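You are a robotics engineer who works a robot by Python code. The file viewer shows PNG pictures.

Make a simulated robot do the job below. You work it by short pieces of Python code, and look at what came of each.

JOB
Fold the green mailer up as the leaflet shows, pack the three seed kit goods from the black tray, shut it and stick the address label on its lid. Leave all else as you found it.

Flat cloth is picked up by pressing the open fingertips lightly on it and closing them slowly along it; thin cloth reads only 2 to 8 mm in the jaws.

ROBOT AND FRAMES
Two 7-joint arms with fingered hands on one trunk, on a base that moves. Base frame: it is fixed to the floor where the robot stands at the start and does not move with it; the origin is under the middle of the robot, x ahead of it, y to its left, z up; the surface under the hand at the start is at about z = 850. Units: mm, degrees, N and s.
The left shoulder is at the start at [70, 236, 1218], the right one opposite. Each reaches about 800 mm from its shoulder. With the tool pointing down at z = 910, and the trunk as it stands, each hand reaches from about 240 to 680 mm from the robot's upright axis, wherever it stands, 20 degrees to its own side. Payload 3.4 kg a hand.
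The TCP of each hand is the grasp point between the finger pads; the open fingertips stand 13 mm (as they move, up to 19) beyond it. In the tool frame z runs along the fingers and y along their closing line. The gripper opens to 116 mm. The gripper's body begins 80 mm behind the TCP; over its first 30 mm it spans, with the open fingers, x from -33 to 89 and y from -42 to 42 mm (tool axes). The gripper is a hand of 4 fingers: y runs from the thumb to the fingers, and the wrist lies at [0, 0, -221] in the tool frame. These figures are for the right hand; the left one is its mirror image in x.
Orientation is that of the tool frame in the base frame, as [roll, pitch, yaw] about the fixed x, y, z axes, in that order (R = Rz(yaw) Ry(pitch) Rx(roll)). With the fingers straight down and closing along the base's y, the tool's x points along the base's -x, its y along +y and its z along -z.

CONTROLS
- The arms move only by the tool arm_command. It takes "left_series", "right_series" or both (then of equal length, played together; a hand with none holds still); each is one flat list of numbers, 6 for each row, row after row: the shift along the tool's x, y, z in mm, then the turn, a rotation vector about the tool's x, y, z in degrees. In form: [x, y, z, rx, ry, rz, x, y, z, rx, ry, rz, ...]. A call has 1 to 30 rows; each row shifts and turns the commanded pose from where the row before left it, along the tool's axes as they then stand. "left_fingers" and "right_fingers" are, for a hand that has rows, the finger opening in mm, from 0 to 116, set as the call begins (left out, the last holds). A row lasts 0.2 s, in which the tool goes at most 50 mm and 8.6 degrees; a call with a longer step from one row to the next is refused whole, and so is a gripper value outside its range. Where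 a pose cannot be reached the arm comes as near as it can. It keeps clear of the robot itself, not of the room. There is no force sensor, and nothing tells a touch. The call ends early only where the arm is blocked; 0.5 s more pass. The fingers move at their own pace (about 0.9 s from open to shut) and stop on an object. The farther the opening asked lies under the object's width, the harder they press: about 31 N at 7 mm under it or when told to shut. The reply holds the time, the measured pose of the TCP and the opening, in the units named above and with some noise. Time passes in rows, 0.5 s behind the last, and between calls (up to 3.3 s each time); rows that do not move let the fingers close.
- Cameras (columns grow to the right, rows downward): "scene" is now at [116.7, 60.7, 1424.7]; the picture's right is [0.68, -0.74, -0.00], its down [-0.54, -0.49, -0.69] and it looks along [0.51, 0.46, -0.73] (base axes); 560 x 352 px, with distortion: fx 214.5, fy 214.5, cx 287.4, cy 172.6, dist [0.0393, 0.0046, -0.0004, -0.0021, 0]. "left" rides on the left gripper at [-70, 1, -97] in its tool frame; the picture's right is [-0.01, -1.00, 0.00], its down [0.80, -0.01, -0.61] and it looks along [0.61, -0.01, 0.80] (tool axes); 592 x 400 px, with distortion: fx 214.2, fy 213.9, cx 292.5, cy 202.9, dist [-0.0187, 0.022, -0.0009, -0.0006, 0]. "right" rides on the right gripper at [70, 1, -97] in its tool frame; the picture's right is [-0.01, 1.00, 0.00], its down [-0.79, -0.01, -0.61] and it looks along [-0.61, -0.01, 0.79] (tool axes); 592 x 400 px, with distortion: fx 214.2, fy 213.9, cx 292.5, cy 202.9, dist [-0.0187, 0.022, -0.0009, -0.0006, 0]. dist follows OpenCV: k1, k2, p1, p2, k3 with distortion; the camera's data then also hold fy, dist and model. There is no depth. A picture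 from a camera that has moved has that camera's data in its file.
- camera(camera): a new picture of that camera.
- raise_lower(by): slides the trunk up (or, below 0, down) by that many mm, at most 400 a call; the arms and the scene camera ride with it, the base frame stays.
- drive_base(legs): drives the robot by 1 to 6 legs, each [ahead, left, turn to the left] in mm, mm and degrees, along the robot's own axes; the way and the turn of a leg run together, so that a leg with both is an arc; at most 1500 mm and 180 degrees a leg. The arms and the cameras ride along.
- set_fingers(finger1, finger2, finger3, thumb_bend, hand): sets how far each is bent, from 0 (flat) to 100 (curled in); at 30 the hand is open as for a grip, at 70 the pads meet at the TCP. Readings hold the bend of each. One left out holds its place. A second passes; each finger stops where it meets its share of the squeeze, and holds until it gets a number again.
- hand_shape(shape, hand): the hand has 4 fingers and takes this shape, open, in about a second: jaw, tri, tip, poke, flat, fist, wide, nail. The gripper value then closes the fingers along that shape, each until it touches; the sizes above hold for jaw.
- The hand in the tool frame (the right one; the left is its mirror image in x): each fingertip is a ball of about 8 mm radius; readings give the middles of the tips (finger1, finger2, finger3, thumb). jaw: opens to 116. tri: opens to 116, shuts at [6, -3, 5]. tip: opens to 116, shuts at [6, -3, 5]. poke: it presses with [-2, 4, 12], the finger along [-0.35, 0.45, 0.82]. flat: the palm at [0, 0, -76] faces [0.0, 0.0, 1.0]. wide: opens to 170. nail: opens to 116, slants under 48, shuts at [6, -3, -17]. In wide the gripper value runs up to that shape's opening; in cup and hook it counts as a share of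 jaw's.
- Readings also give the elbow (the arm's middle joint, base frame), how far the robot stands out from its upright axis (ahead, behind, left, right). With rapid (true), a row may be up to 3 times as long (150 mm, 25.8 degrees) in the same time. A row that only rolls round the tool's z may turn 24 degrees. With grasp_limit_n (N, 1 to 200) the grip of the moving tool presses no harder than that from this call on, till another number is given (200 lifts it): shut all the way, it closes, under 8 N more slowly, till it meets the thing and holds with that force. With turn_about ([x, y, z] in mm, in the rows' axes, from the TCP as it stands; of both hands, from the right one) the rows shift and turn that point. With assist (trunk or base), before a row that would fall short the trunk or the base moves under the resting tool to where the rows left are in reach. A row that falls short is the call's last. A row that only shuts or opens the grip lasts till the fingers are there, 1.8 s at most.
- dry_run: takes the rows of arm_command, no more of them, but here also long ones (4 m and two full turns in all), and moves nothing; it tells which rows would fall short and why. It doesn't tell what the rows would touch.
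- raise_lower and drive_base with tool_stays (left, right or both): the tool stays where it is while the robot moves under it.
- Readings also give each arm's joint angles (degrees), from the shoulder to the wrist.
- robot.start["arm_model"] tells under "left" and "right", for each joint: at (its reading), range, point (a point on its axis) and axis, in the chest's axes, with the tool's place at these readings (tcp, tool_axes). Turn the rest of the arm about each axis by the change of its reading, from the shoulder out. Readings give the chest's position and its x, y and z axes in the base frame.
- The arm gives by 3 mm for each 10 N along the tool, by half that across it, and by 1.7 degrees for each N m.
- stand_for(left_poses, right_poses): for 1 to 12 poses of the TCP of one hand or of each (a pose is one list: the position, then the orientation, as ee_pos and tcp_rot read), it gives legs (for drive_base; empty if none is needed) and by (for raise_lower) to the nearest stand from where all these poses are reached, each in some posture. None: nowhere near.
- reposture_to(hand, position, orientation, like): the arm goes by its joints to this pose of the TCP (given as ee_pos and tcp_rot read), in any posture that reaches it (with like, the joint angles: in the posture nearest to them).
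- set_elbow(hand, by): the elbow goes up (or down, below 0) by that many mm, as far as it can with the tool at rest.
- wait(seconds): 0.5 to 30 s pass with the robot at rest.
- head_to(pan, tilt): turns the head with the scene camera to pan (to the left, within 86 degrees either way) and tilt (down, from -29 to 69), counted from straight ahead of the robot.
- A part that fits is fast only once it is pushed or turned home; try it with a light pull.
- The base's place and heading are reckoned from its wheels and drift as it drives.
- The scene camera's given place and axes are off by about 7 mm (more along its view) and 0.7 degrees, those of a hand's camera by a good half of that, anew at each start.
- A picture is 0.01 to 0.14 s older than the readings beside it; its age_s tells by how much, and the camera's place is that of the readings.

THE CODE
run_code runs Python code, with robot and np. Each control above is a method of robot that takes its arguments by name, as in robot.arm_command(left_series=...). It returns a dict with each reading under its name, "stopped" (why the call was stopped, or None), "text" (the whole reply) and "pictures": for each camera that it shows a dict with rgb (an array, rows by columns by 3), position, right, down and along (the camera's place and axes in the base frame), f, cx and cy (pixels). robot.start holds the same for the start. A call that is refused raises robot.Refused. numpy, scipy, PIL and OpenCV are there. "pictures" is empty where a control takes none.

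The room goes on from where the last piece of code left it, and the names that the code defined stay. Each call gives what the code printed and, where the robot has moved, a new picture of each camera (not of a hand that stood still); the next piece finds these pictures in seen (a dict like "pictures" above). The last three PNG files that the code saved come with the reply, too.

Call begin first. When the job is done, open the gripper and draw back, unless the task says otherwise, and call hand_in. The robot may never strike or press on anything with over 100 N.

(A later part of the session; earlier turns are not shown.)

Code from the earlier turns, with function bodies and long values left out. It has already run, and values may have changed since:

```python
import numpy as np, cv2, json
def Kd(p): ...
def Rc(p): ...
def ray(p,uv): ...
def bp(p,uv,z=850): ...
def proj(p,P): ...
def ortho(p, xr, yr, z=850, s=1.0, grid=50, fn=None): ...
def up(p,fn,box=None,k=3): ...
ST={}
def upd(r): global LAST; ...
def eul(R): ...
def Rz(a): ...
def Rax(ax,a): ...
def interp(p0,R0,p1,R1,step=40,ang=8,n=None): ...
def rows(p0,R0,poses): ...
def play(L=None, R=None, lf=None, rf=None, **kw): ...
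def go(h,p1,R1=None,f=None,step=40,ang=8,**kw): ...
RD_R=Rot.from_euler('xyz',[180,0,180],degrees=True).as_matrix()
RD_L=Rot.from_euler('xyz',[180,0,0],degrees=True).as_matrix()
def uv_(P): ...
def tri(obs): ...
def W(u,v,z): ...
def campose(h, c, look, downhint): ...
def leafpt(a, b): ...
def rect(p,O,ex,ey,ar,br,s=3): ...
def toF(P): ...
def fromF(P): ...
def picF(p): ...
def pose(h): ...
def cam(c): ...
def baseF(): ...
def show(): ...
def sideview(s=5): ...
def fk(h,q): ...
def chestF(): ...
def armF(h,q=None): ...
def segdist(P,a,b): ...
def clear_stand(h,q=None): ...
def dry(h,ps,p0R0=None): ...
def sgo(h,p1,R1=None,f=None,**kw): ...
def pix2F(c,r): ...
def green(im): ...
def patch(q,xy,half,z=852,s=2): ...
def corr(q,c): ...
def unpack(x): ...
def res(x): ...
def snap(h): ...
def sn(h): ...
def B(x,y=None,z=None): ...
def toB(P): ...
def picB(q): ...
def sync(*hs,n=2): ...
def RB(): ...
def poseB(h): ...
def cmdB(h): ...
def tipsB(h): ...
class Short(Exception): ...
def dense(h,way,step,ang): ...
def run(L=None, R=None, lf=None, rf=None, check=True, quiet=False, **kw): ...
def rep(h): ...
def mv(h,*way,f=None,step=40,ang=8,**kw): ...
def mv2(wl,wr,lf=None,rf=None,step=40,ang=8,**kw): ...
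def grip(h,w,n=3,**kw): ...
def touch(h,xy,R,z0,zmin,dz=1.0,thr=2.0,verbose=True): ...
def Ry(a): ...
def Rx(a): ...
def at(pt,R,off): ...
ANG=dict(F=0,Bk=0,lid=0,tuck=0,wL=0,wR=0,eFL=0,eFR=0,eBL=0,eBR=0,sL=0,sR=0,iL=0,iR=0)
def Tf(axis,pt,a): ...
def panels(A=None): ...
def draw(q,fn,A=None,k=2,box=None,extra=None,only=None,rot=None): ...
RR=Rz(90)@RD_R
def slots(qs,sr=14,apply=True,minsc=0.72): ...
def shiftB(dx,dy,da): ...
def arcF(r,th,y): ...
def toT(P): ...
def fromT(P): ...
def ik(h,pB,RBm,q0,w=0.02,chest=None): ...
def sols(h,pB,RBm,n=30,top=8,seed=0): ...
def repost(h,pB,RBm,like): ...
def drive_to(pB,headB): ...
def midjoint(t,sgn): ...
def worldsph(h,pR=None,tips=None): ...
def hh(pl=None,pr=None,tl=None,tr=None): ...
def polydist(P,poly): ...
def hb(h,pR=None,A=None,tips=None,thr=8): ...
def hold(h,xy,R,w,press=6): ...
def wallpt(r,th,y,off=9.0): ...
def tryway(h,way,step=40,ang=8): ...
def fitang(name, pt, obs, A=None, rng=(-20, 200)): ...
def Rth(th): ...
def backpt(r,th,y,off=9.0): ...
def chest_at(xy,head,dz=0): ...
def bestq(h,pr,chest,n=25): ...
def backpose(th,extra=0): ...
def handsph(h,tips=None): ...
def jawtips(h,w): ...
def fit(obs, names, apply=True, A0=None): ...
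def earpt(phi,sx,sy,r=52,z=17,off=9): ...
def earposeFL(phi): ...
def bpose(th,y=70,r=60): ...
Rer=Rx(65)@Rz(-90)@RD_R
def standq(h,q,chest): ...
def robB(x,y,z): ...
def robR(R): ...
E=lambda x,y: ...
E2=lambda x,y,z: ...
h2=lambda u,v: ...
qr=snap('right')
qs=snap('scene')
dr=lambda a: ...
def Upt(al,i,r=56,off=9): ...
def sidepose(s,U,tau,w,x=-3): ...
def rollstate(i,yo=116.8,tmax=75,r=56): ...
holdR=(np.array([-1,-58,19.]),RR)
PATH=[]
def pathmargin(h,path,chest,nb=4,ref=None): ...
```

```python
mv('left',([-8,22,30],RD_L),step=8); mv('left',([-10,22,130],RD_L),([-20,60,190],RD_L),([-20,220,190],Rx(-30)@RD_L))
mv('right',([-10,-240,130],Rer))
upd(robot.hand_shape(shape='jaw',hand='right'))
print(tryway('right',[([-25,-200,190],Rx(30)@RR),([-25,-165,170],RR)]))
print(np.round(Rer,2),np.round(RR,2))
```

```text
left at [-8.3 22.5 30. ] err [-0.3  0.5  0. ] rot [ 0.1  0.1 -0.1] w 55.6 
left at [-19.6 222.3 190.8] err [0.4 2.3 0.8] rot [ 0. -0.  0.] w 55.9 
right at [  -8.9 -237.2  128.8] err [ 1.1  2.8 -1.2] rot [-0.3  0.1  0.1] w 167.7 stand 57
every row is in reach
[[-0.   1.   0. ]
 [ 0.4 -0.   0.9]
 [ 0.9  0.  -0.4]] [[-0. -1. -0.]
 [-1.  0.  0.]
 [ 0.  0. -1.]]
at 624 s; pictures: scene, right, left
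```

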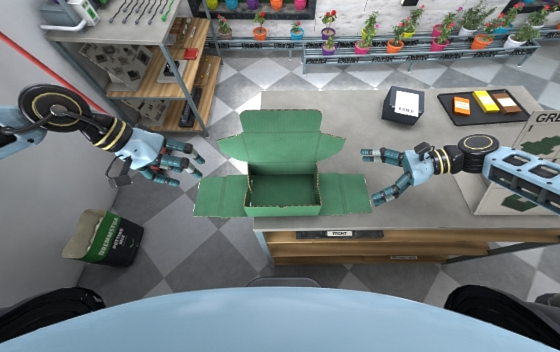

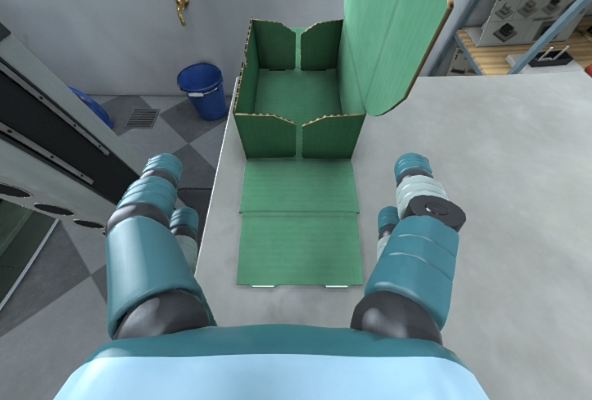

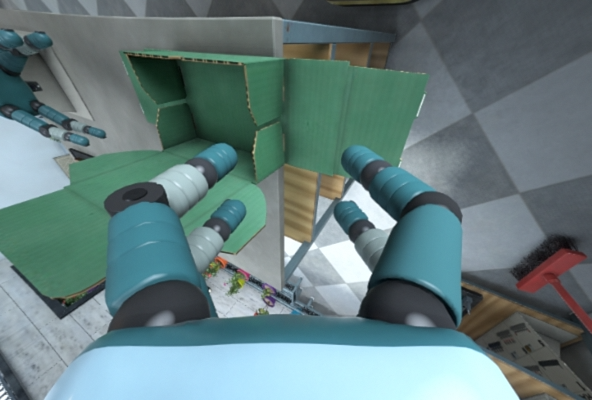

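```python
mv('right',([-30,-230,190],Rx(30)@Rz(-70)@RD_R),([-40,-200,190],RD_R),([-30,-165,170],RR),f=56,grasp_limit_n=200)
print(ST['right_joint angles'])
drive_to([-407,100],0)
rep('left');rep('right')
ql=snap('left');qr=snap('right');qs=snap('scene')
slots([ql,qr,qs],apply=False)
draw(qr,'a.png',k=2);draw(ql,'b.png',k=2)
```

```text
right at [ -30.8 -164.   169.7] err [-0.8  1.  -0.3] rot [-0.2 -0.1 -0.1] w 55.9 stand 197
[69.1, 52.7, -75.6, 125.4, 78.0, -95.4, -110.7]
base in B [-402.5   95.7] -0.1671969982538215
left at [-22.9 321.4 190.4] err [ 0.   0.1 -0. ] rot [0. 0. 0.] w 55.9 
right at [-25.  -66.6 169.1] err [0.  0.1 0. ] rot [-0. -0. -0.] w 55.9 stand 244
  slot 1 1 [ 1.3 -5. ] 0.79 402
  slot 1 -1 [-11.7   6. ] 0.82 275
  slot -1 -1 [11.7  9. ] 0.83 268
  slot 1 1 [-13.3  -5. ] 0.77 698
shift [-5.1  2.2 -3.3] res 22.6
at 634 s; pictures: scene, right, left, a.png, b.png
```

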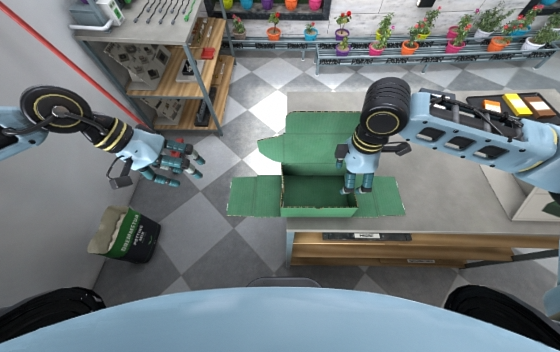

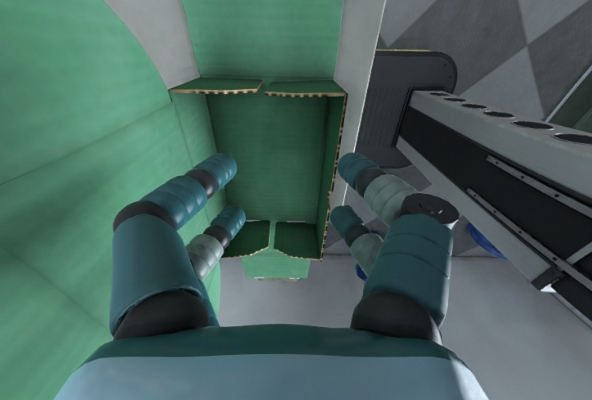

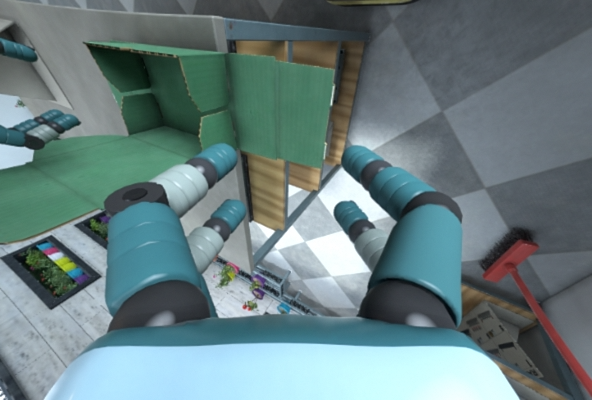

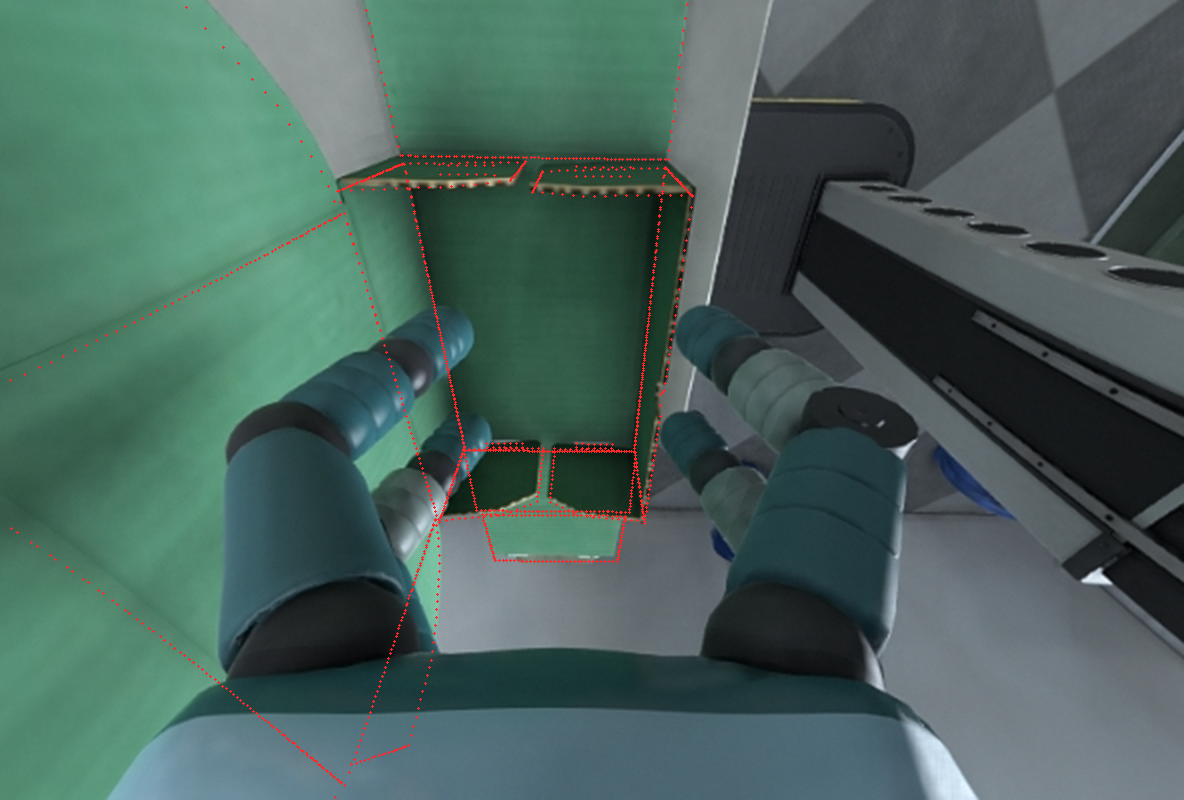

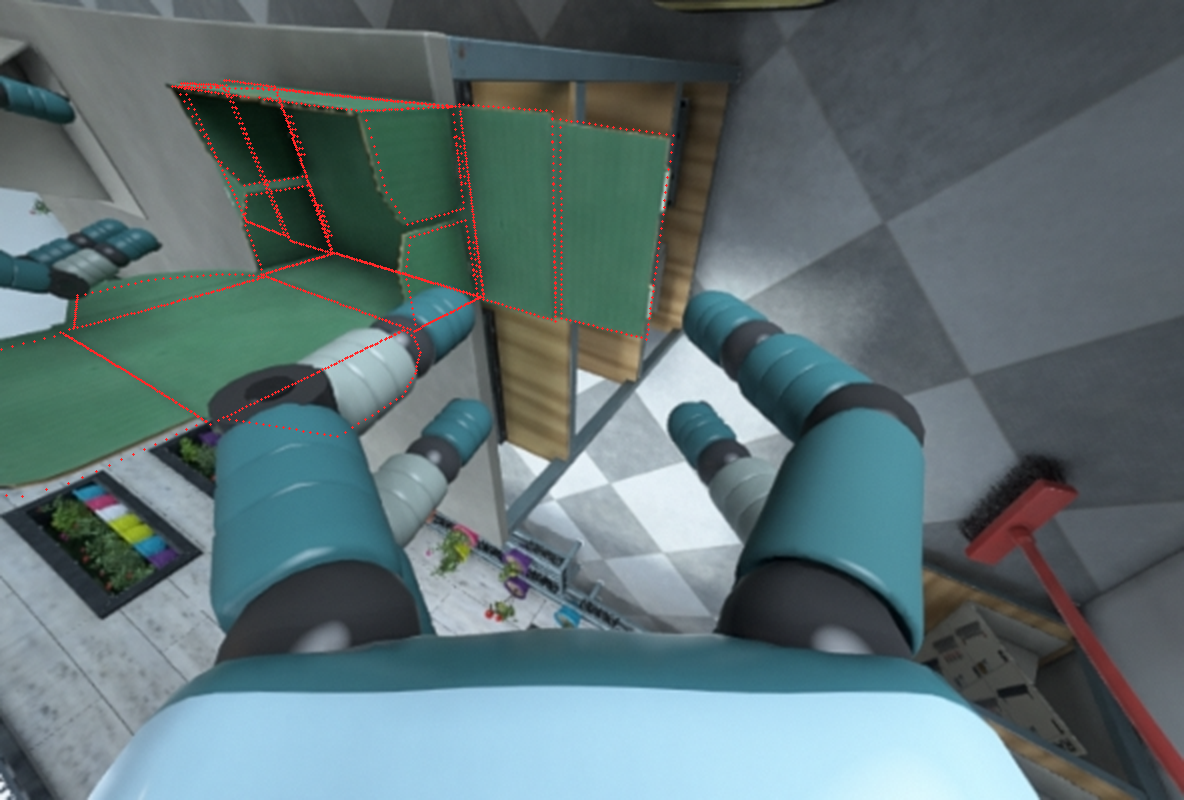

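```python
shiftB(0,-2,0)
mv('right',([-2,-58,140],RR),([-2,-58,40],RR)); sync('right')
mv('right',([-2,-58,24],RR),([-2,-58,11],RR),step=8)
P0=sidepose(1,Upt(-10,0),75,66)
mv('left',([-3,360,120],Rx(-60)@RD_L),([-3,330,-72],P0[1]),f=66)
mv('left',P0)
print(ST['left_joint angles']); rep('right')
ql=snap('left'); draw(ql,'b.png',k=2)
```

```text
box {'c': array([674.5, 187. , 847. ]), 'a': np.float64(-14.532803001746196)}
right at [ -2.2 -58.3  41.8] err [-0.2 -0.3  1.8] rot [-0.5 -0.   0.1] w 55.6 stand 245
right at [ -1.8 -57.3  18.7] err [0.2 0.7 7.7] rot [0.1 0.  0.2] w 55.7 stand 249
Traceback (most recent call last):
  File "code106", line 5, in <module>
    mv('left',([-3,360,120],Rx(-60)@RD_L),([-3,330,-72],P0[1]),f=66)
    ~~^^^^^^^^^^^^^^^^^^^^^^^^^^^^^^^^^^^^^^^^^^^^^^^^^^^^^^^^^^^^^^
  File "code27", line 54, in mv
    return run(L=ps,lf=f,**kw) if h=='left' else run(R=ps,rf=f,**kw)
           ~~~^^^^^^^^^^^^^^^^
  File "code27", line 36, in run
    if 'every row is in reach' not in t: raise Short('dry: '+t[:600])
                                         ^^^^^^^^^^^^^^^^^^^^^^^^^^^^
Short: dry: left hand would fall short: row 9 (row 9: the arm is stretched; short by 13.0 mm and 1.0 degrees; the last pose is in reach with the trunk moved by -100.0 mm; with assist the robot looks for a place from which the rows are in reach)
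left fingertips at the last pose, as now bent (base frame): [[942.0, -107.0, 808.0], [905.0, -115.0, 808.0], [909.0, -133.0, 739.0], [946.0, -125.0, 739.0]]
at 638 s; pictures: scene, right
```

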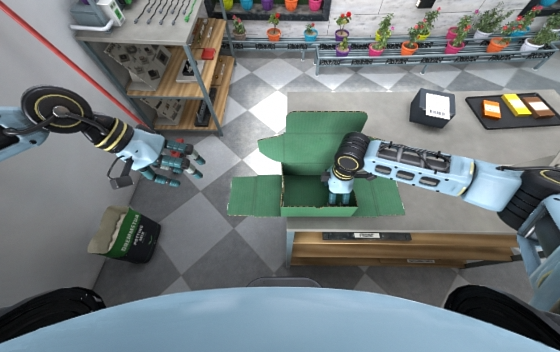

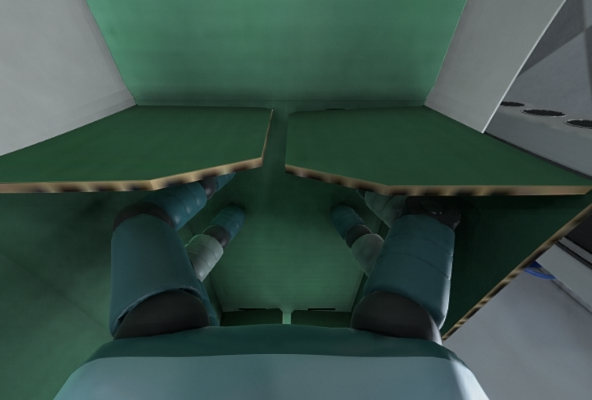

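```python
Pa=sidepose(1,np.array([290,40]),70,24); Pb=sidepose(1,np.array([290,-24]),75,24); Pc=sidepose(1,np.array([245,-24]),75,24)
for P in(Pa,Pb,Pc): print(P[0],hb('left',P,None,jawtips('left',24),thr=20))
mv('left',([-3,320,120],Rx(-55)@RD_L),Pa,f=24)
mv('left',Pb,Pc,step=20)
print(ST['left_joint angles']); rep('right')
ql=snap('left'); draw(ql,'b.png',k=2)
```

```text
[ -3.  301.5  22.9] 
[ -3. 300. -42.] 
[ -3. 255. -42.] iL:-7(20)
left at [ -3.3 300.2  21.5] err [-0.3 -1.4 -1.4] rot [-0.1  0.1 -0.3] w 23.5 
left at [ -1.9 254.  -40.7] err [ 1.1 -1.   1.3] rot [-0.1  0.  -0.2] w 23.5 
[23.7, 37.3, -56.7, 50.4, -37.8, 73.1, 51.6]
right at [ -1.7 -57.1  18.8] err [0.3 0.9 7.8] rot [0.1 0.  0. ] w 56.2 stand 248
at 642 s; pictures: scene, left, b.png
```

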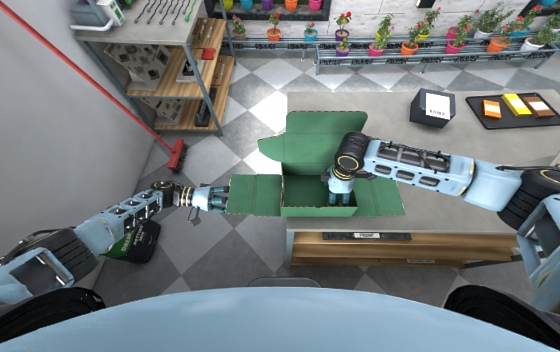

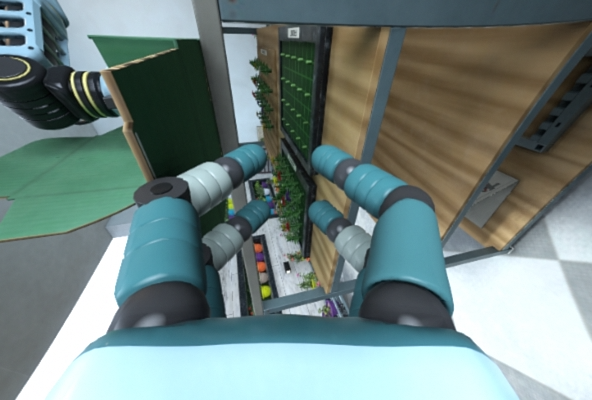

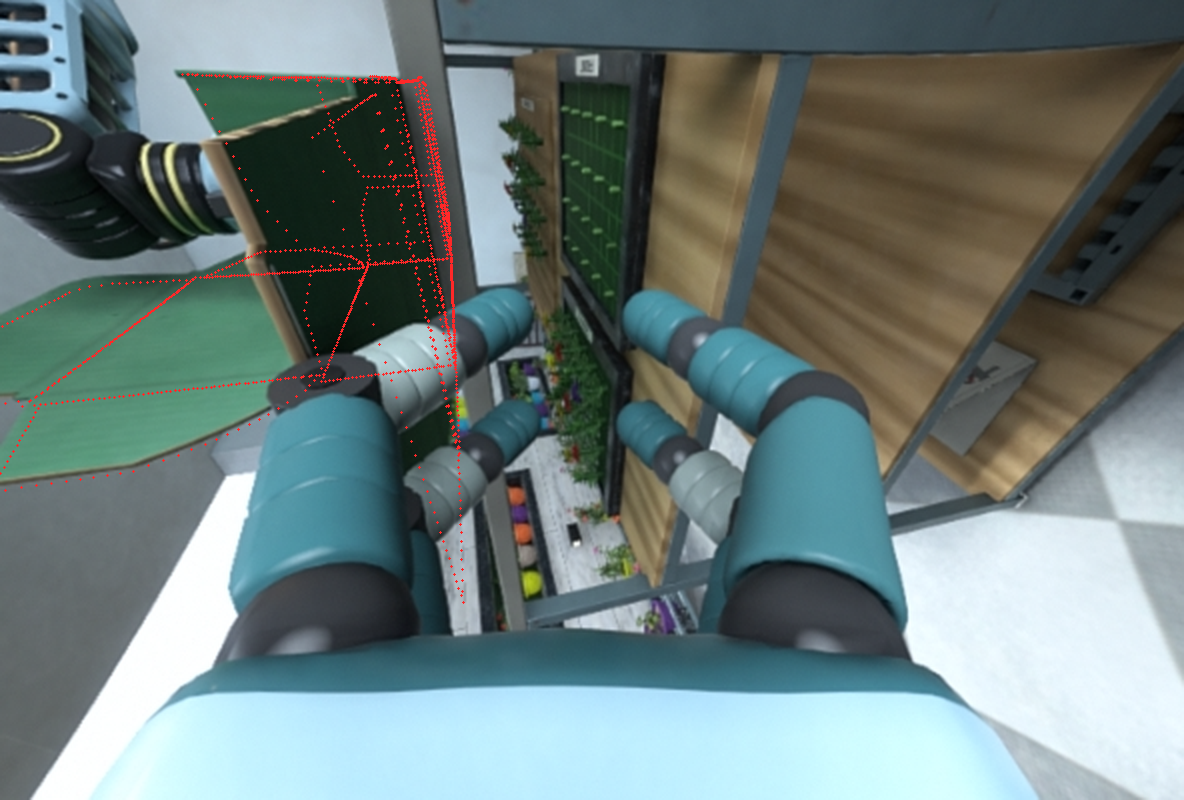

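```python
mv('left',*[sidepose(1,Upt(a,0),75,24) for a in(0,10,20,30)],step=15)
mv('left',*[sidepose(1,Upt(a,0),75,66) for a in(32,40,50,58)],f=66,step=15)
rep('right')
ql=snap('left'); draw(ql,'b.png',{'sL':55,'iL':10},k=2)
qs=snap('scene'); draw(qs,'a.png',{'sL':55,'iL':10},k=5,box=(180,80,400,230))
```

```text
left at [ -2.  241.4  45.5] err [ 1.  -1.8  0.5] rot [-0.1  0.  -0.1] w 23.5 
left at [ -3.  203.4  76.7] err [-0.  -1.4  0.3] rot [-0.1  0.  -0.2] w 65.5 
right at [ -2.  -56.5  18.7] err [0.  1.5 7.7] rot [ 0.1 -0.2  0. ] w 55.4 stand 249
at 647 s; pictures: scene, left, b.png, a.png
```

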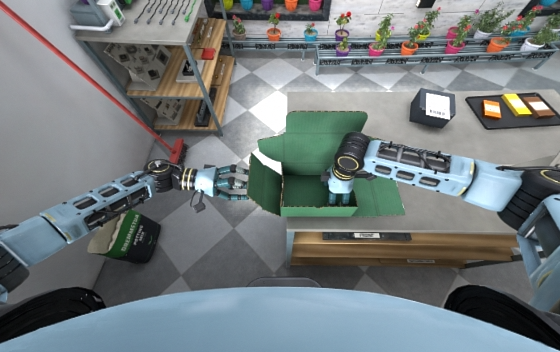

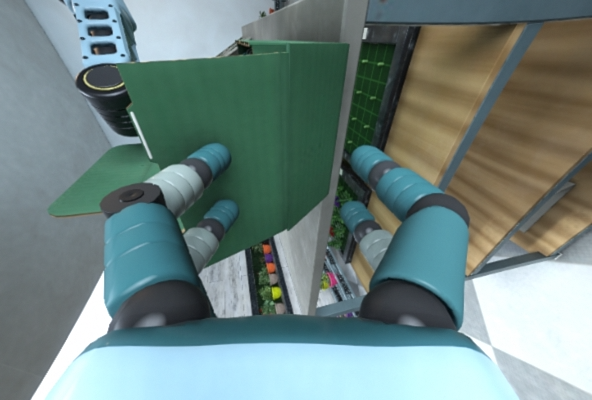

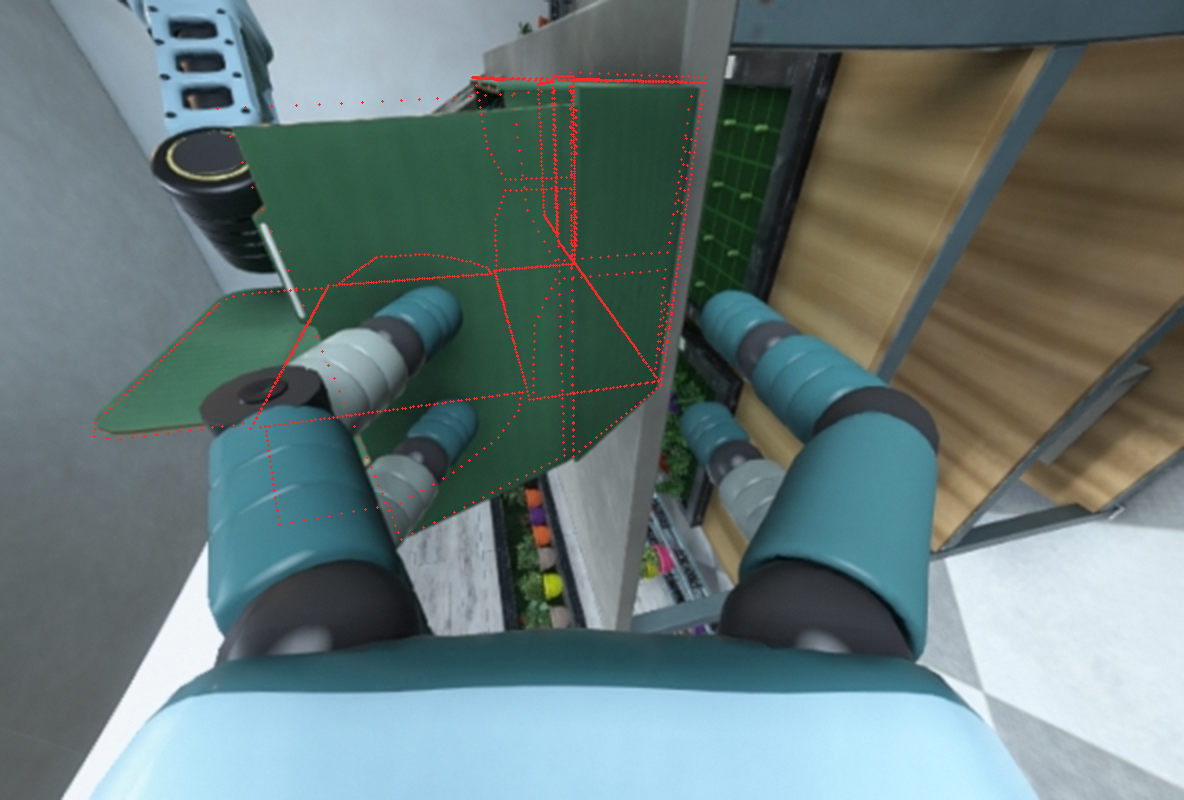

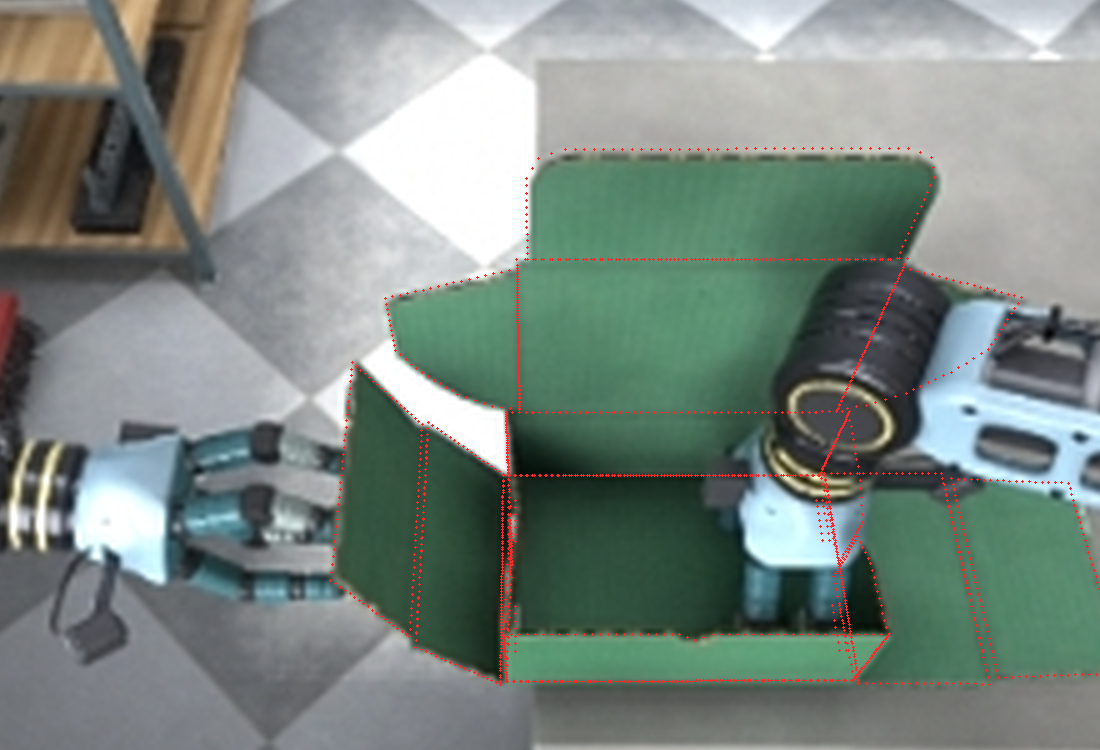

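```python
mv('left',*[sidepose(1,Upt(a,0),75,66) for a in(64,70,76)],step=8)
qs=snap('scene'); draw(qs,'a.png',{'sL':72,'iL':12},k=5,box=(180,80,400,230))
mv('left',*[sidepose(1,Upt(a,0),75,66) for a in(83,90)],step=8)
rep('right')
ql=snap('left'); draw(ql,'b.png',{'sL':84,'iL':16},k=2)
qs=snap('scene'); draw(qs,'c.png',{'sL':84,'iL':16},k=5,box=(180,80,400,230))
```

```text
left at [ -2.3 162.6  97.2] err [ 0.7 -3.   1. ] rot [-0.3  0.1 -0.1] w 65.7 
left at [ -1.8 131.  102.5] err [ 1.2 -0.9  0. ] rot [-0.1  0.1 -0.1] w 65.6 
right at [ -1.2 -56.6  19.1] err [0.8 1.4 8.1] rot [0.2 0.  0. ] w 57.1 stand 248
at 651 s; pictures: scene, left, a.png, b.png, c.png
```

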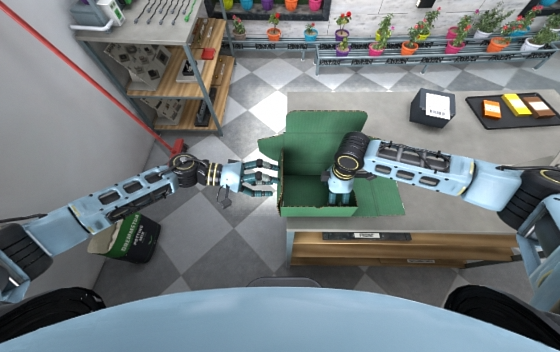

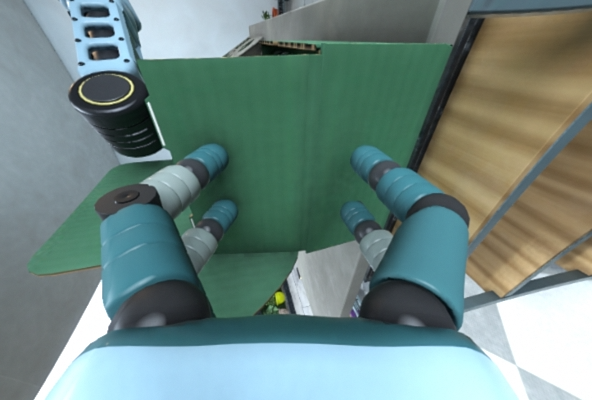

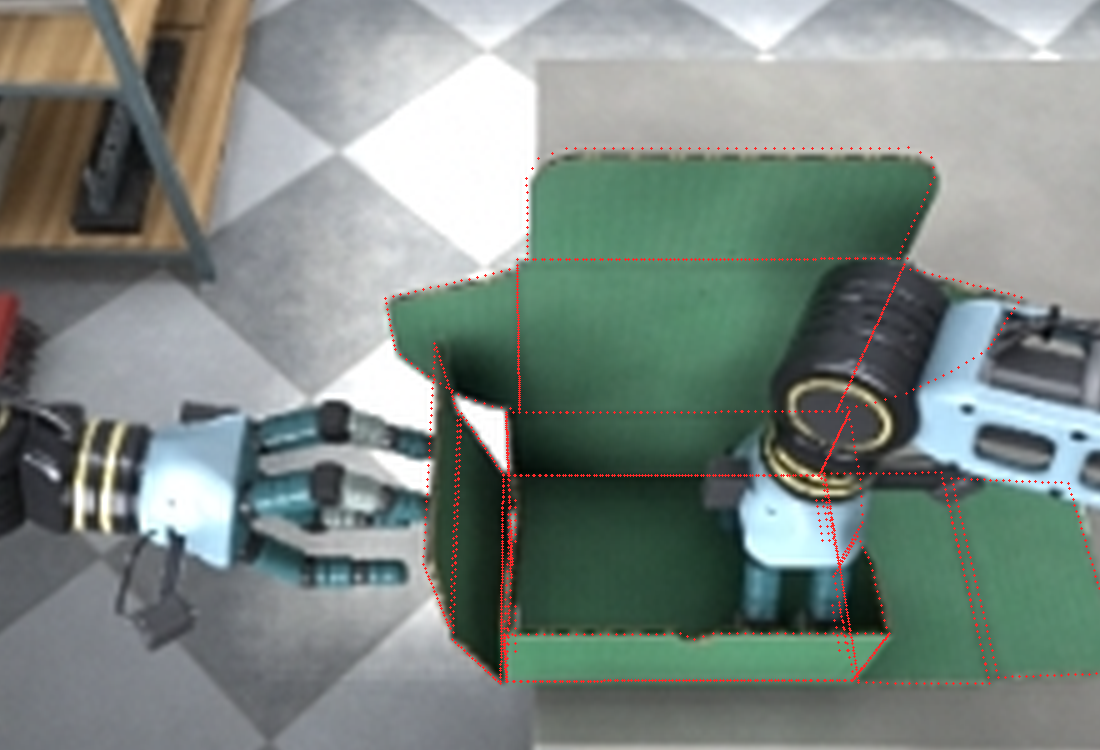

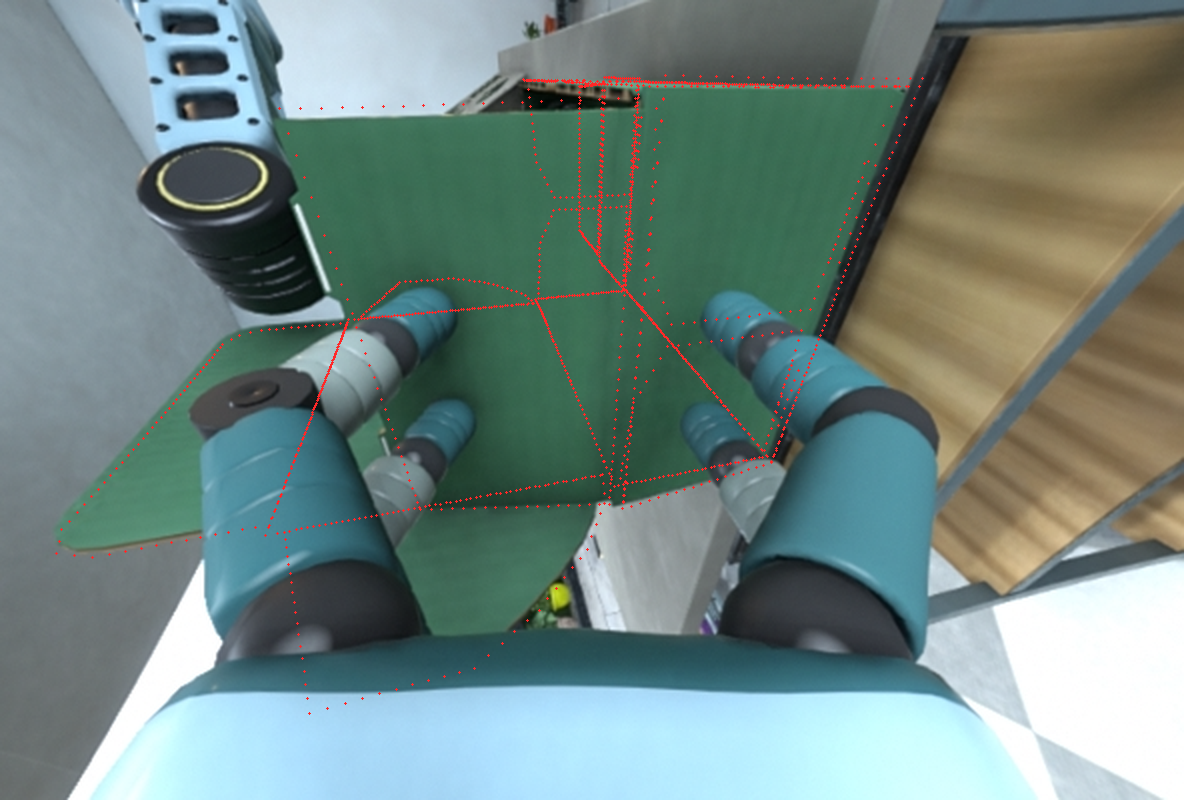

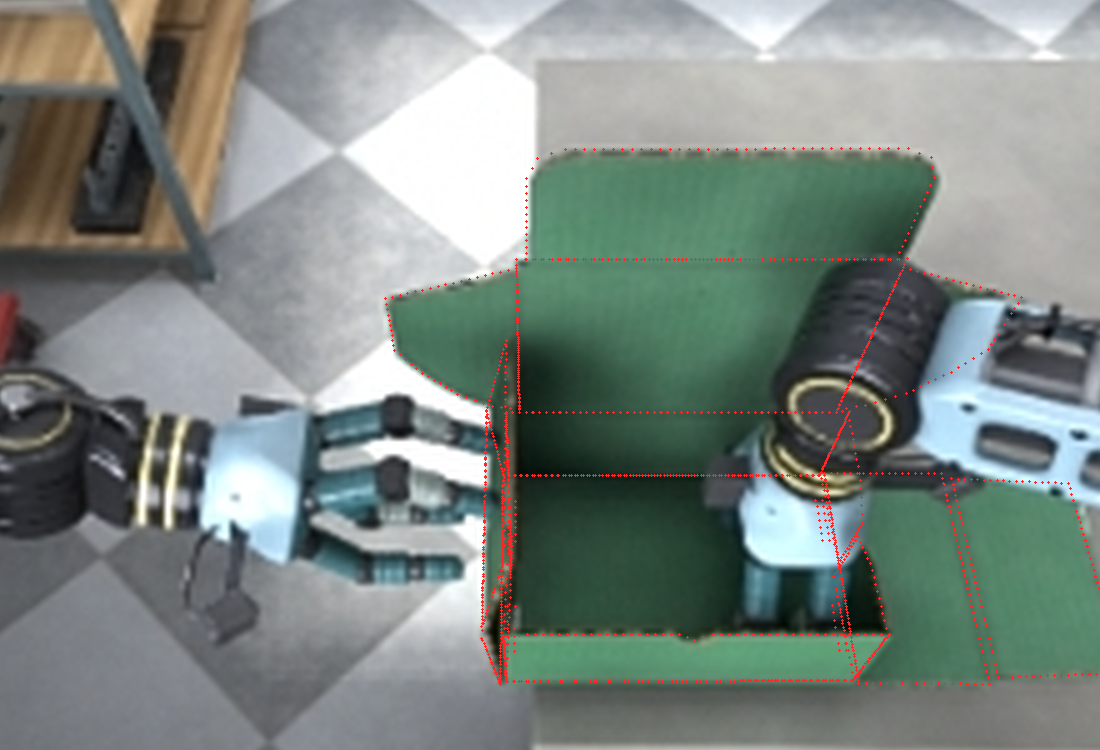

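```python
def rp(s,i,w=None,**k):
    U,tau,w0=rollstate(i,**k); return sidepose(s,U,tau,w0 if w is None else w)
mv('left',*[rp(1,i) for i in(10,20,32,45,58,70)],step=10,ang=5)
rep('right')
ql=snap('left'); draw(ql,'a.png',{'sL':90,'iL':70},k=2)
qs=snap('scene'); draw(qs,'c.png',{'sL':90,'iL':70},k=5,box=(180,80,400,230))
print(tipsB('left'))
```

```text
left at [-3.  89.6 88.6] err [0.  0.7 0.1] rot [-0.2 -0.   0. ] w 66.7 
right at [ -2.6 -58.3  19.8] err [-0.6 -0.3  8.8] rot [ 0.1 -0.1  0.1] w 54.5 stand 249
[[-22.4  55.3 111.9]
 [ 15.8  55.1 111.2]
 [ 15.8 118.1  57.9]
 [-21.8 116.8  58.8]]
at 654 s; pictures: scene, left, a.png, c.png
```

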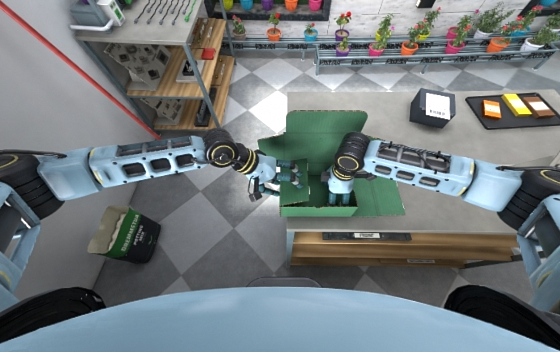

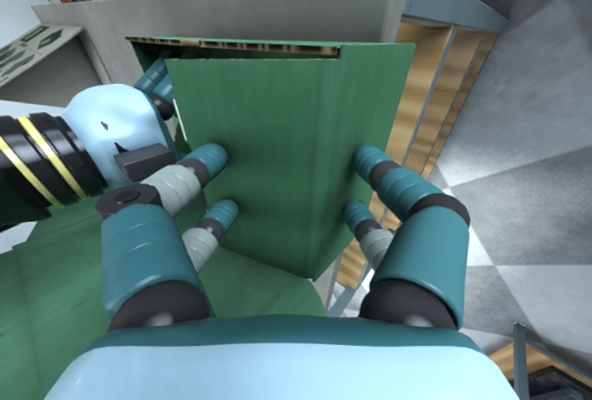

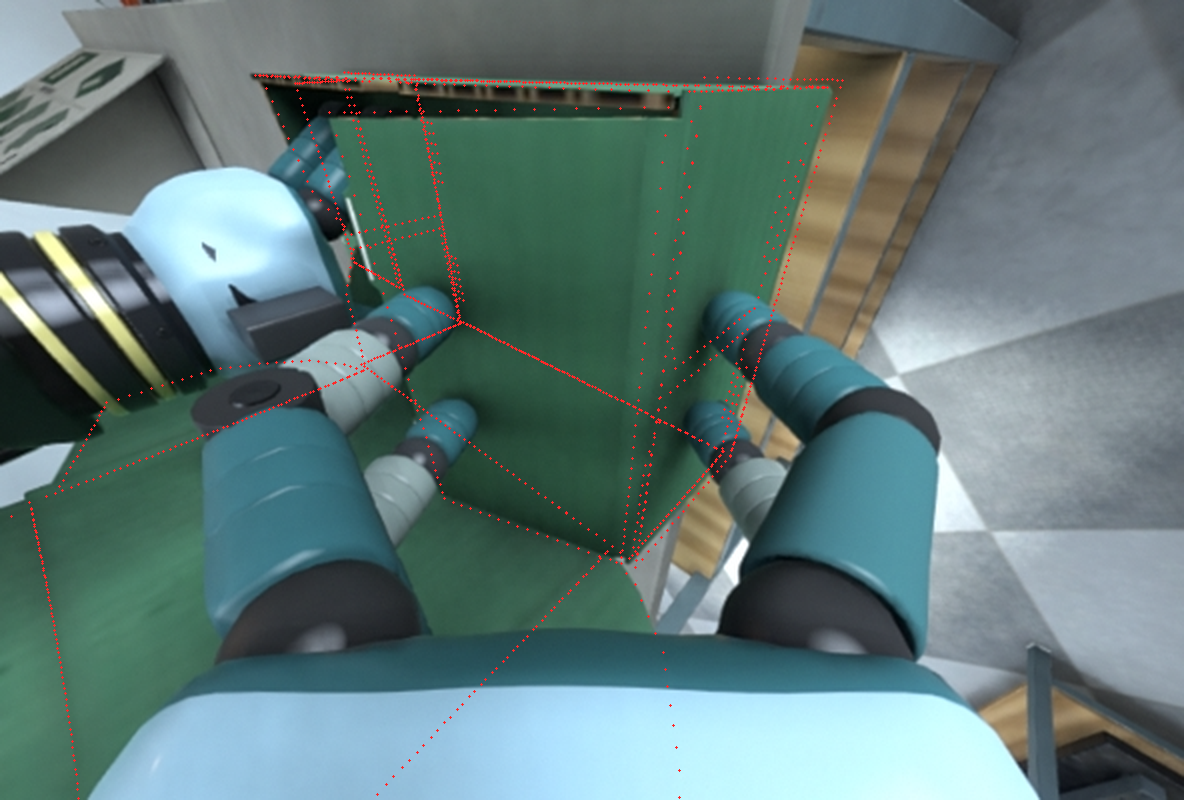

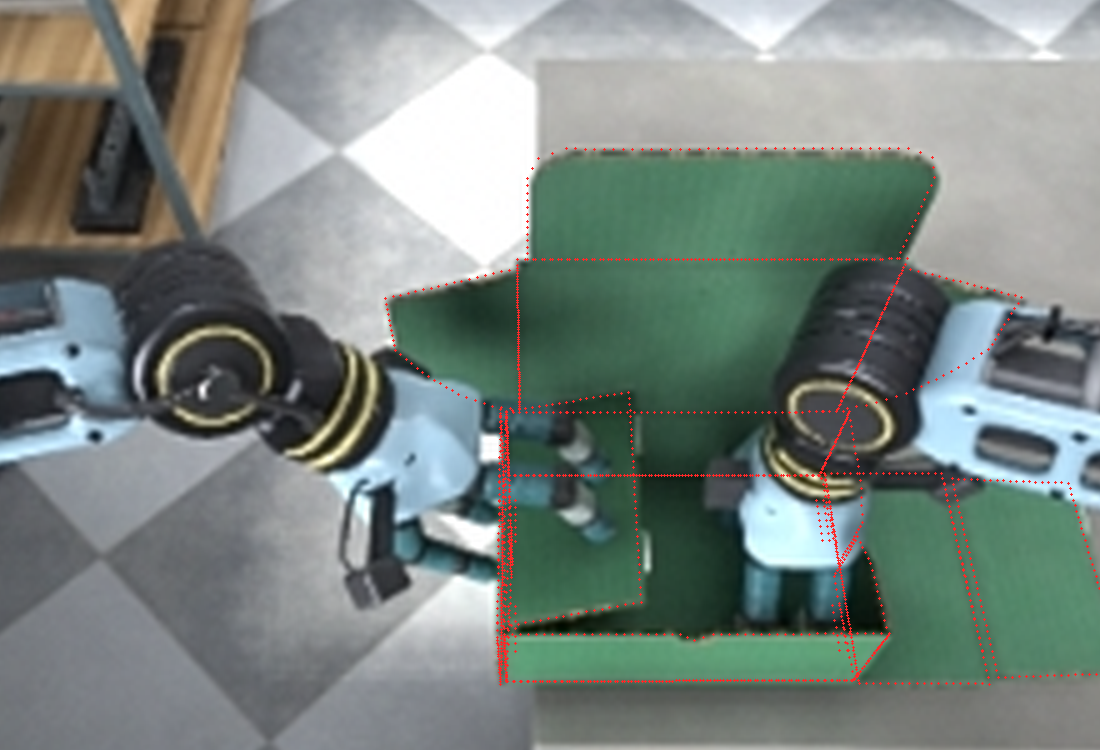

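```python
for i in(85,100):
    U,tau,w=rollstate(i); mv('left',rp(1,i),f=round(w),step=5,ang=4,grasp_limit_n=25); print(i,round(w),tipsB('left')[[0,3]].round(1).tolist())
rep('right')
ql=snap('left'); draw(ql,'a.png',{'sL':90,'iL':100},k=2)
qs=snap('scene'); draw(qs,'c.png',{'sL':90,'iL':100},k=5,box=(180,80,400,230))
```

```text
left at [-1.6 84.7 83. ] err [ 1.4 -0.3 -0.1] rot [-0.  -0.2  0.1] w 54.9 
85 62 [[-20.7, 53.8, 95.1], [-20.5, 115.2, 60.9]]
left at [-3.1 81.5 75.8] err [-0.1 -1.6  0.7] rot [-0.2 -0.   0. ] w 58.5 
100 58 [[-22.1, 46.9, 82.7], [-21.9, 116.7, 59.4]]
right at [ -2.2 -57.6  18.4] err [-0.2  0.4  7.4] rot [0.2 0.1 0.1] w 56.5 stand 247
at 657 s; pictures: scene, left, a.png, c.png
```

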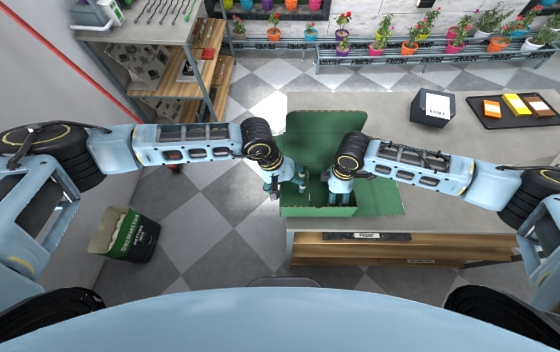

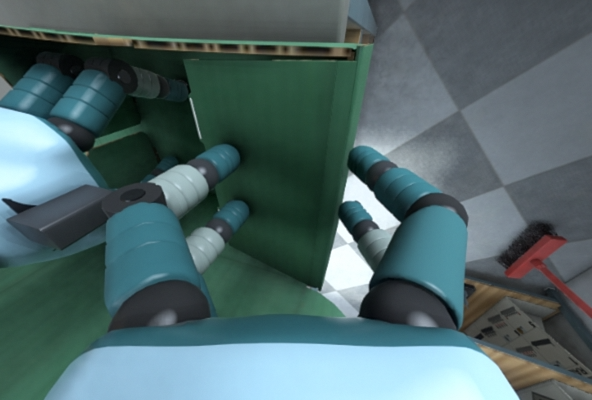

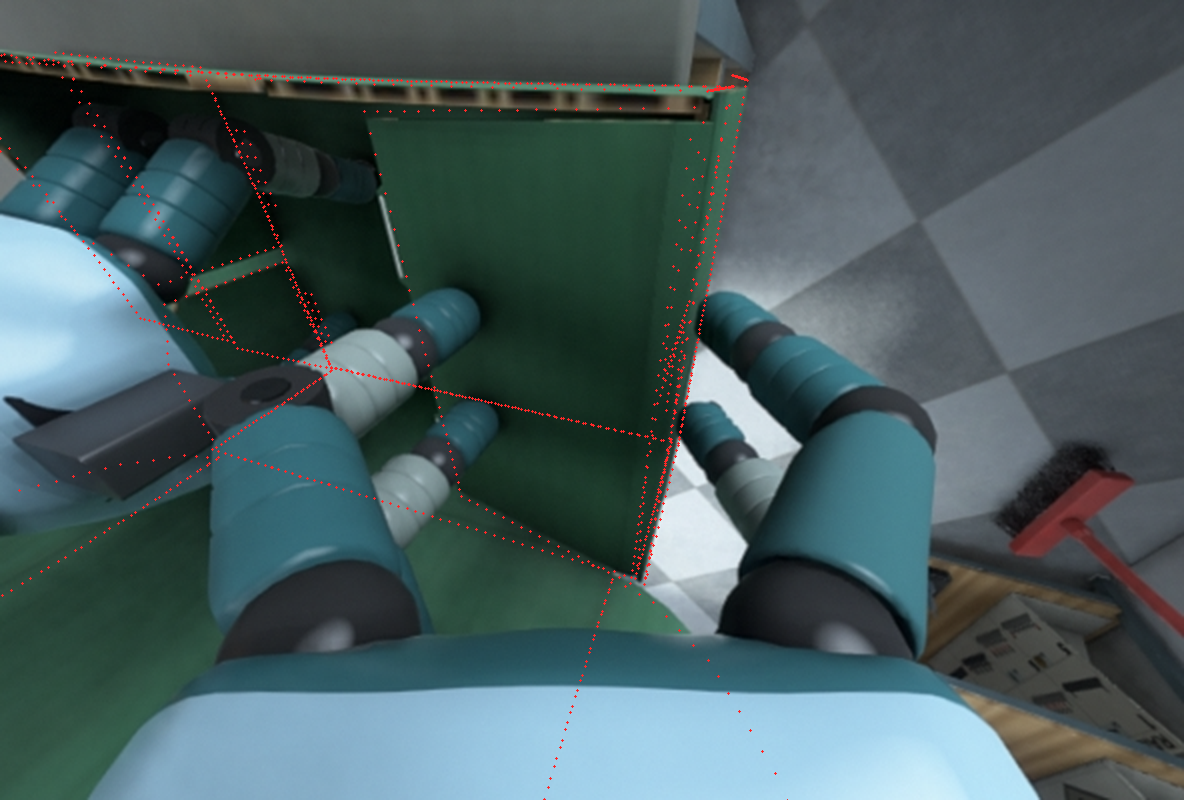

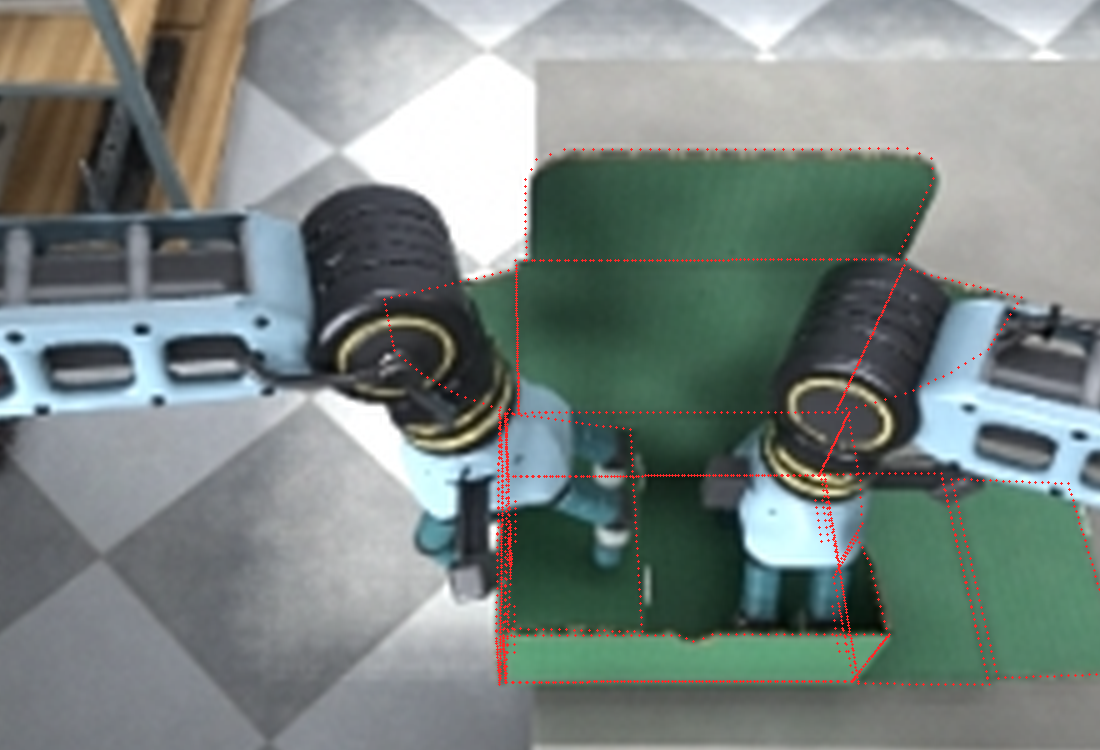

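```python
for i in(118,135,150):
    U,tau,w=rollstate(i); mv('left',rp(1,i),f=round(w),step=5,ang=4); print(i,round(w),tipsB('left')[[0,3]].round(1).tolist())
rep('right')
ql=snap('left'); draw(ql,'a.png',{'sL':90,'iL':150},k=2)
qr=snap('right'); up(qr,'c.png',(150,250,450,400),4)
```

```text
left at [-1.7 84.9 65.7] err [1.3 1.3 3.7] rot [ 0.2 -0.  -0.2] w 41.3 
118 53 [[-21.2, 65.3, 65.9], [-20.7, 114.4, 56.0]]
left at [-2.5 83.8 51.7] err [ 0.5 -2.9  1. ] rot [-0.3  0.1 -0.1] w 45.5 
135 45 [[-21.6, 59.3, 50.5], [-20.9, 116.7, 43.8]]
left at [-2.5 91.2 41.3] err [ 0.5 -0.4  1.1] rot [-0.   0.1  0. ] w 31.7 
150 35 [[-21.7, 78.2, 39.3], [-21.6, 115.0, 37.5]]
right at [ -2.  -57.5  18.2] err [0.  0.5 7.2] rot [0.1 0.  0.3] w 56.5 stand 248
at 661 s; pictures: scene, left, a.png, c.png
```

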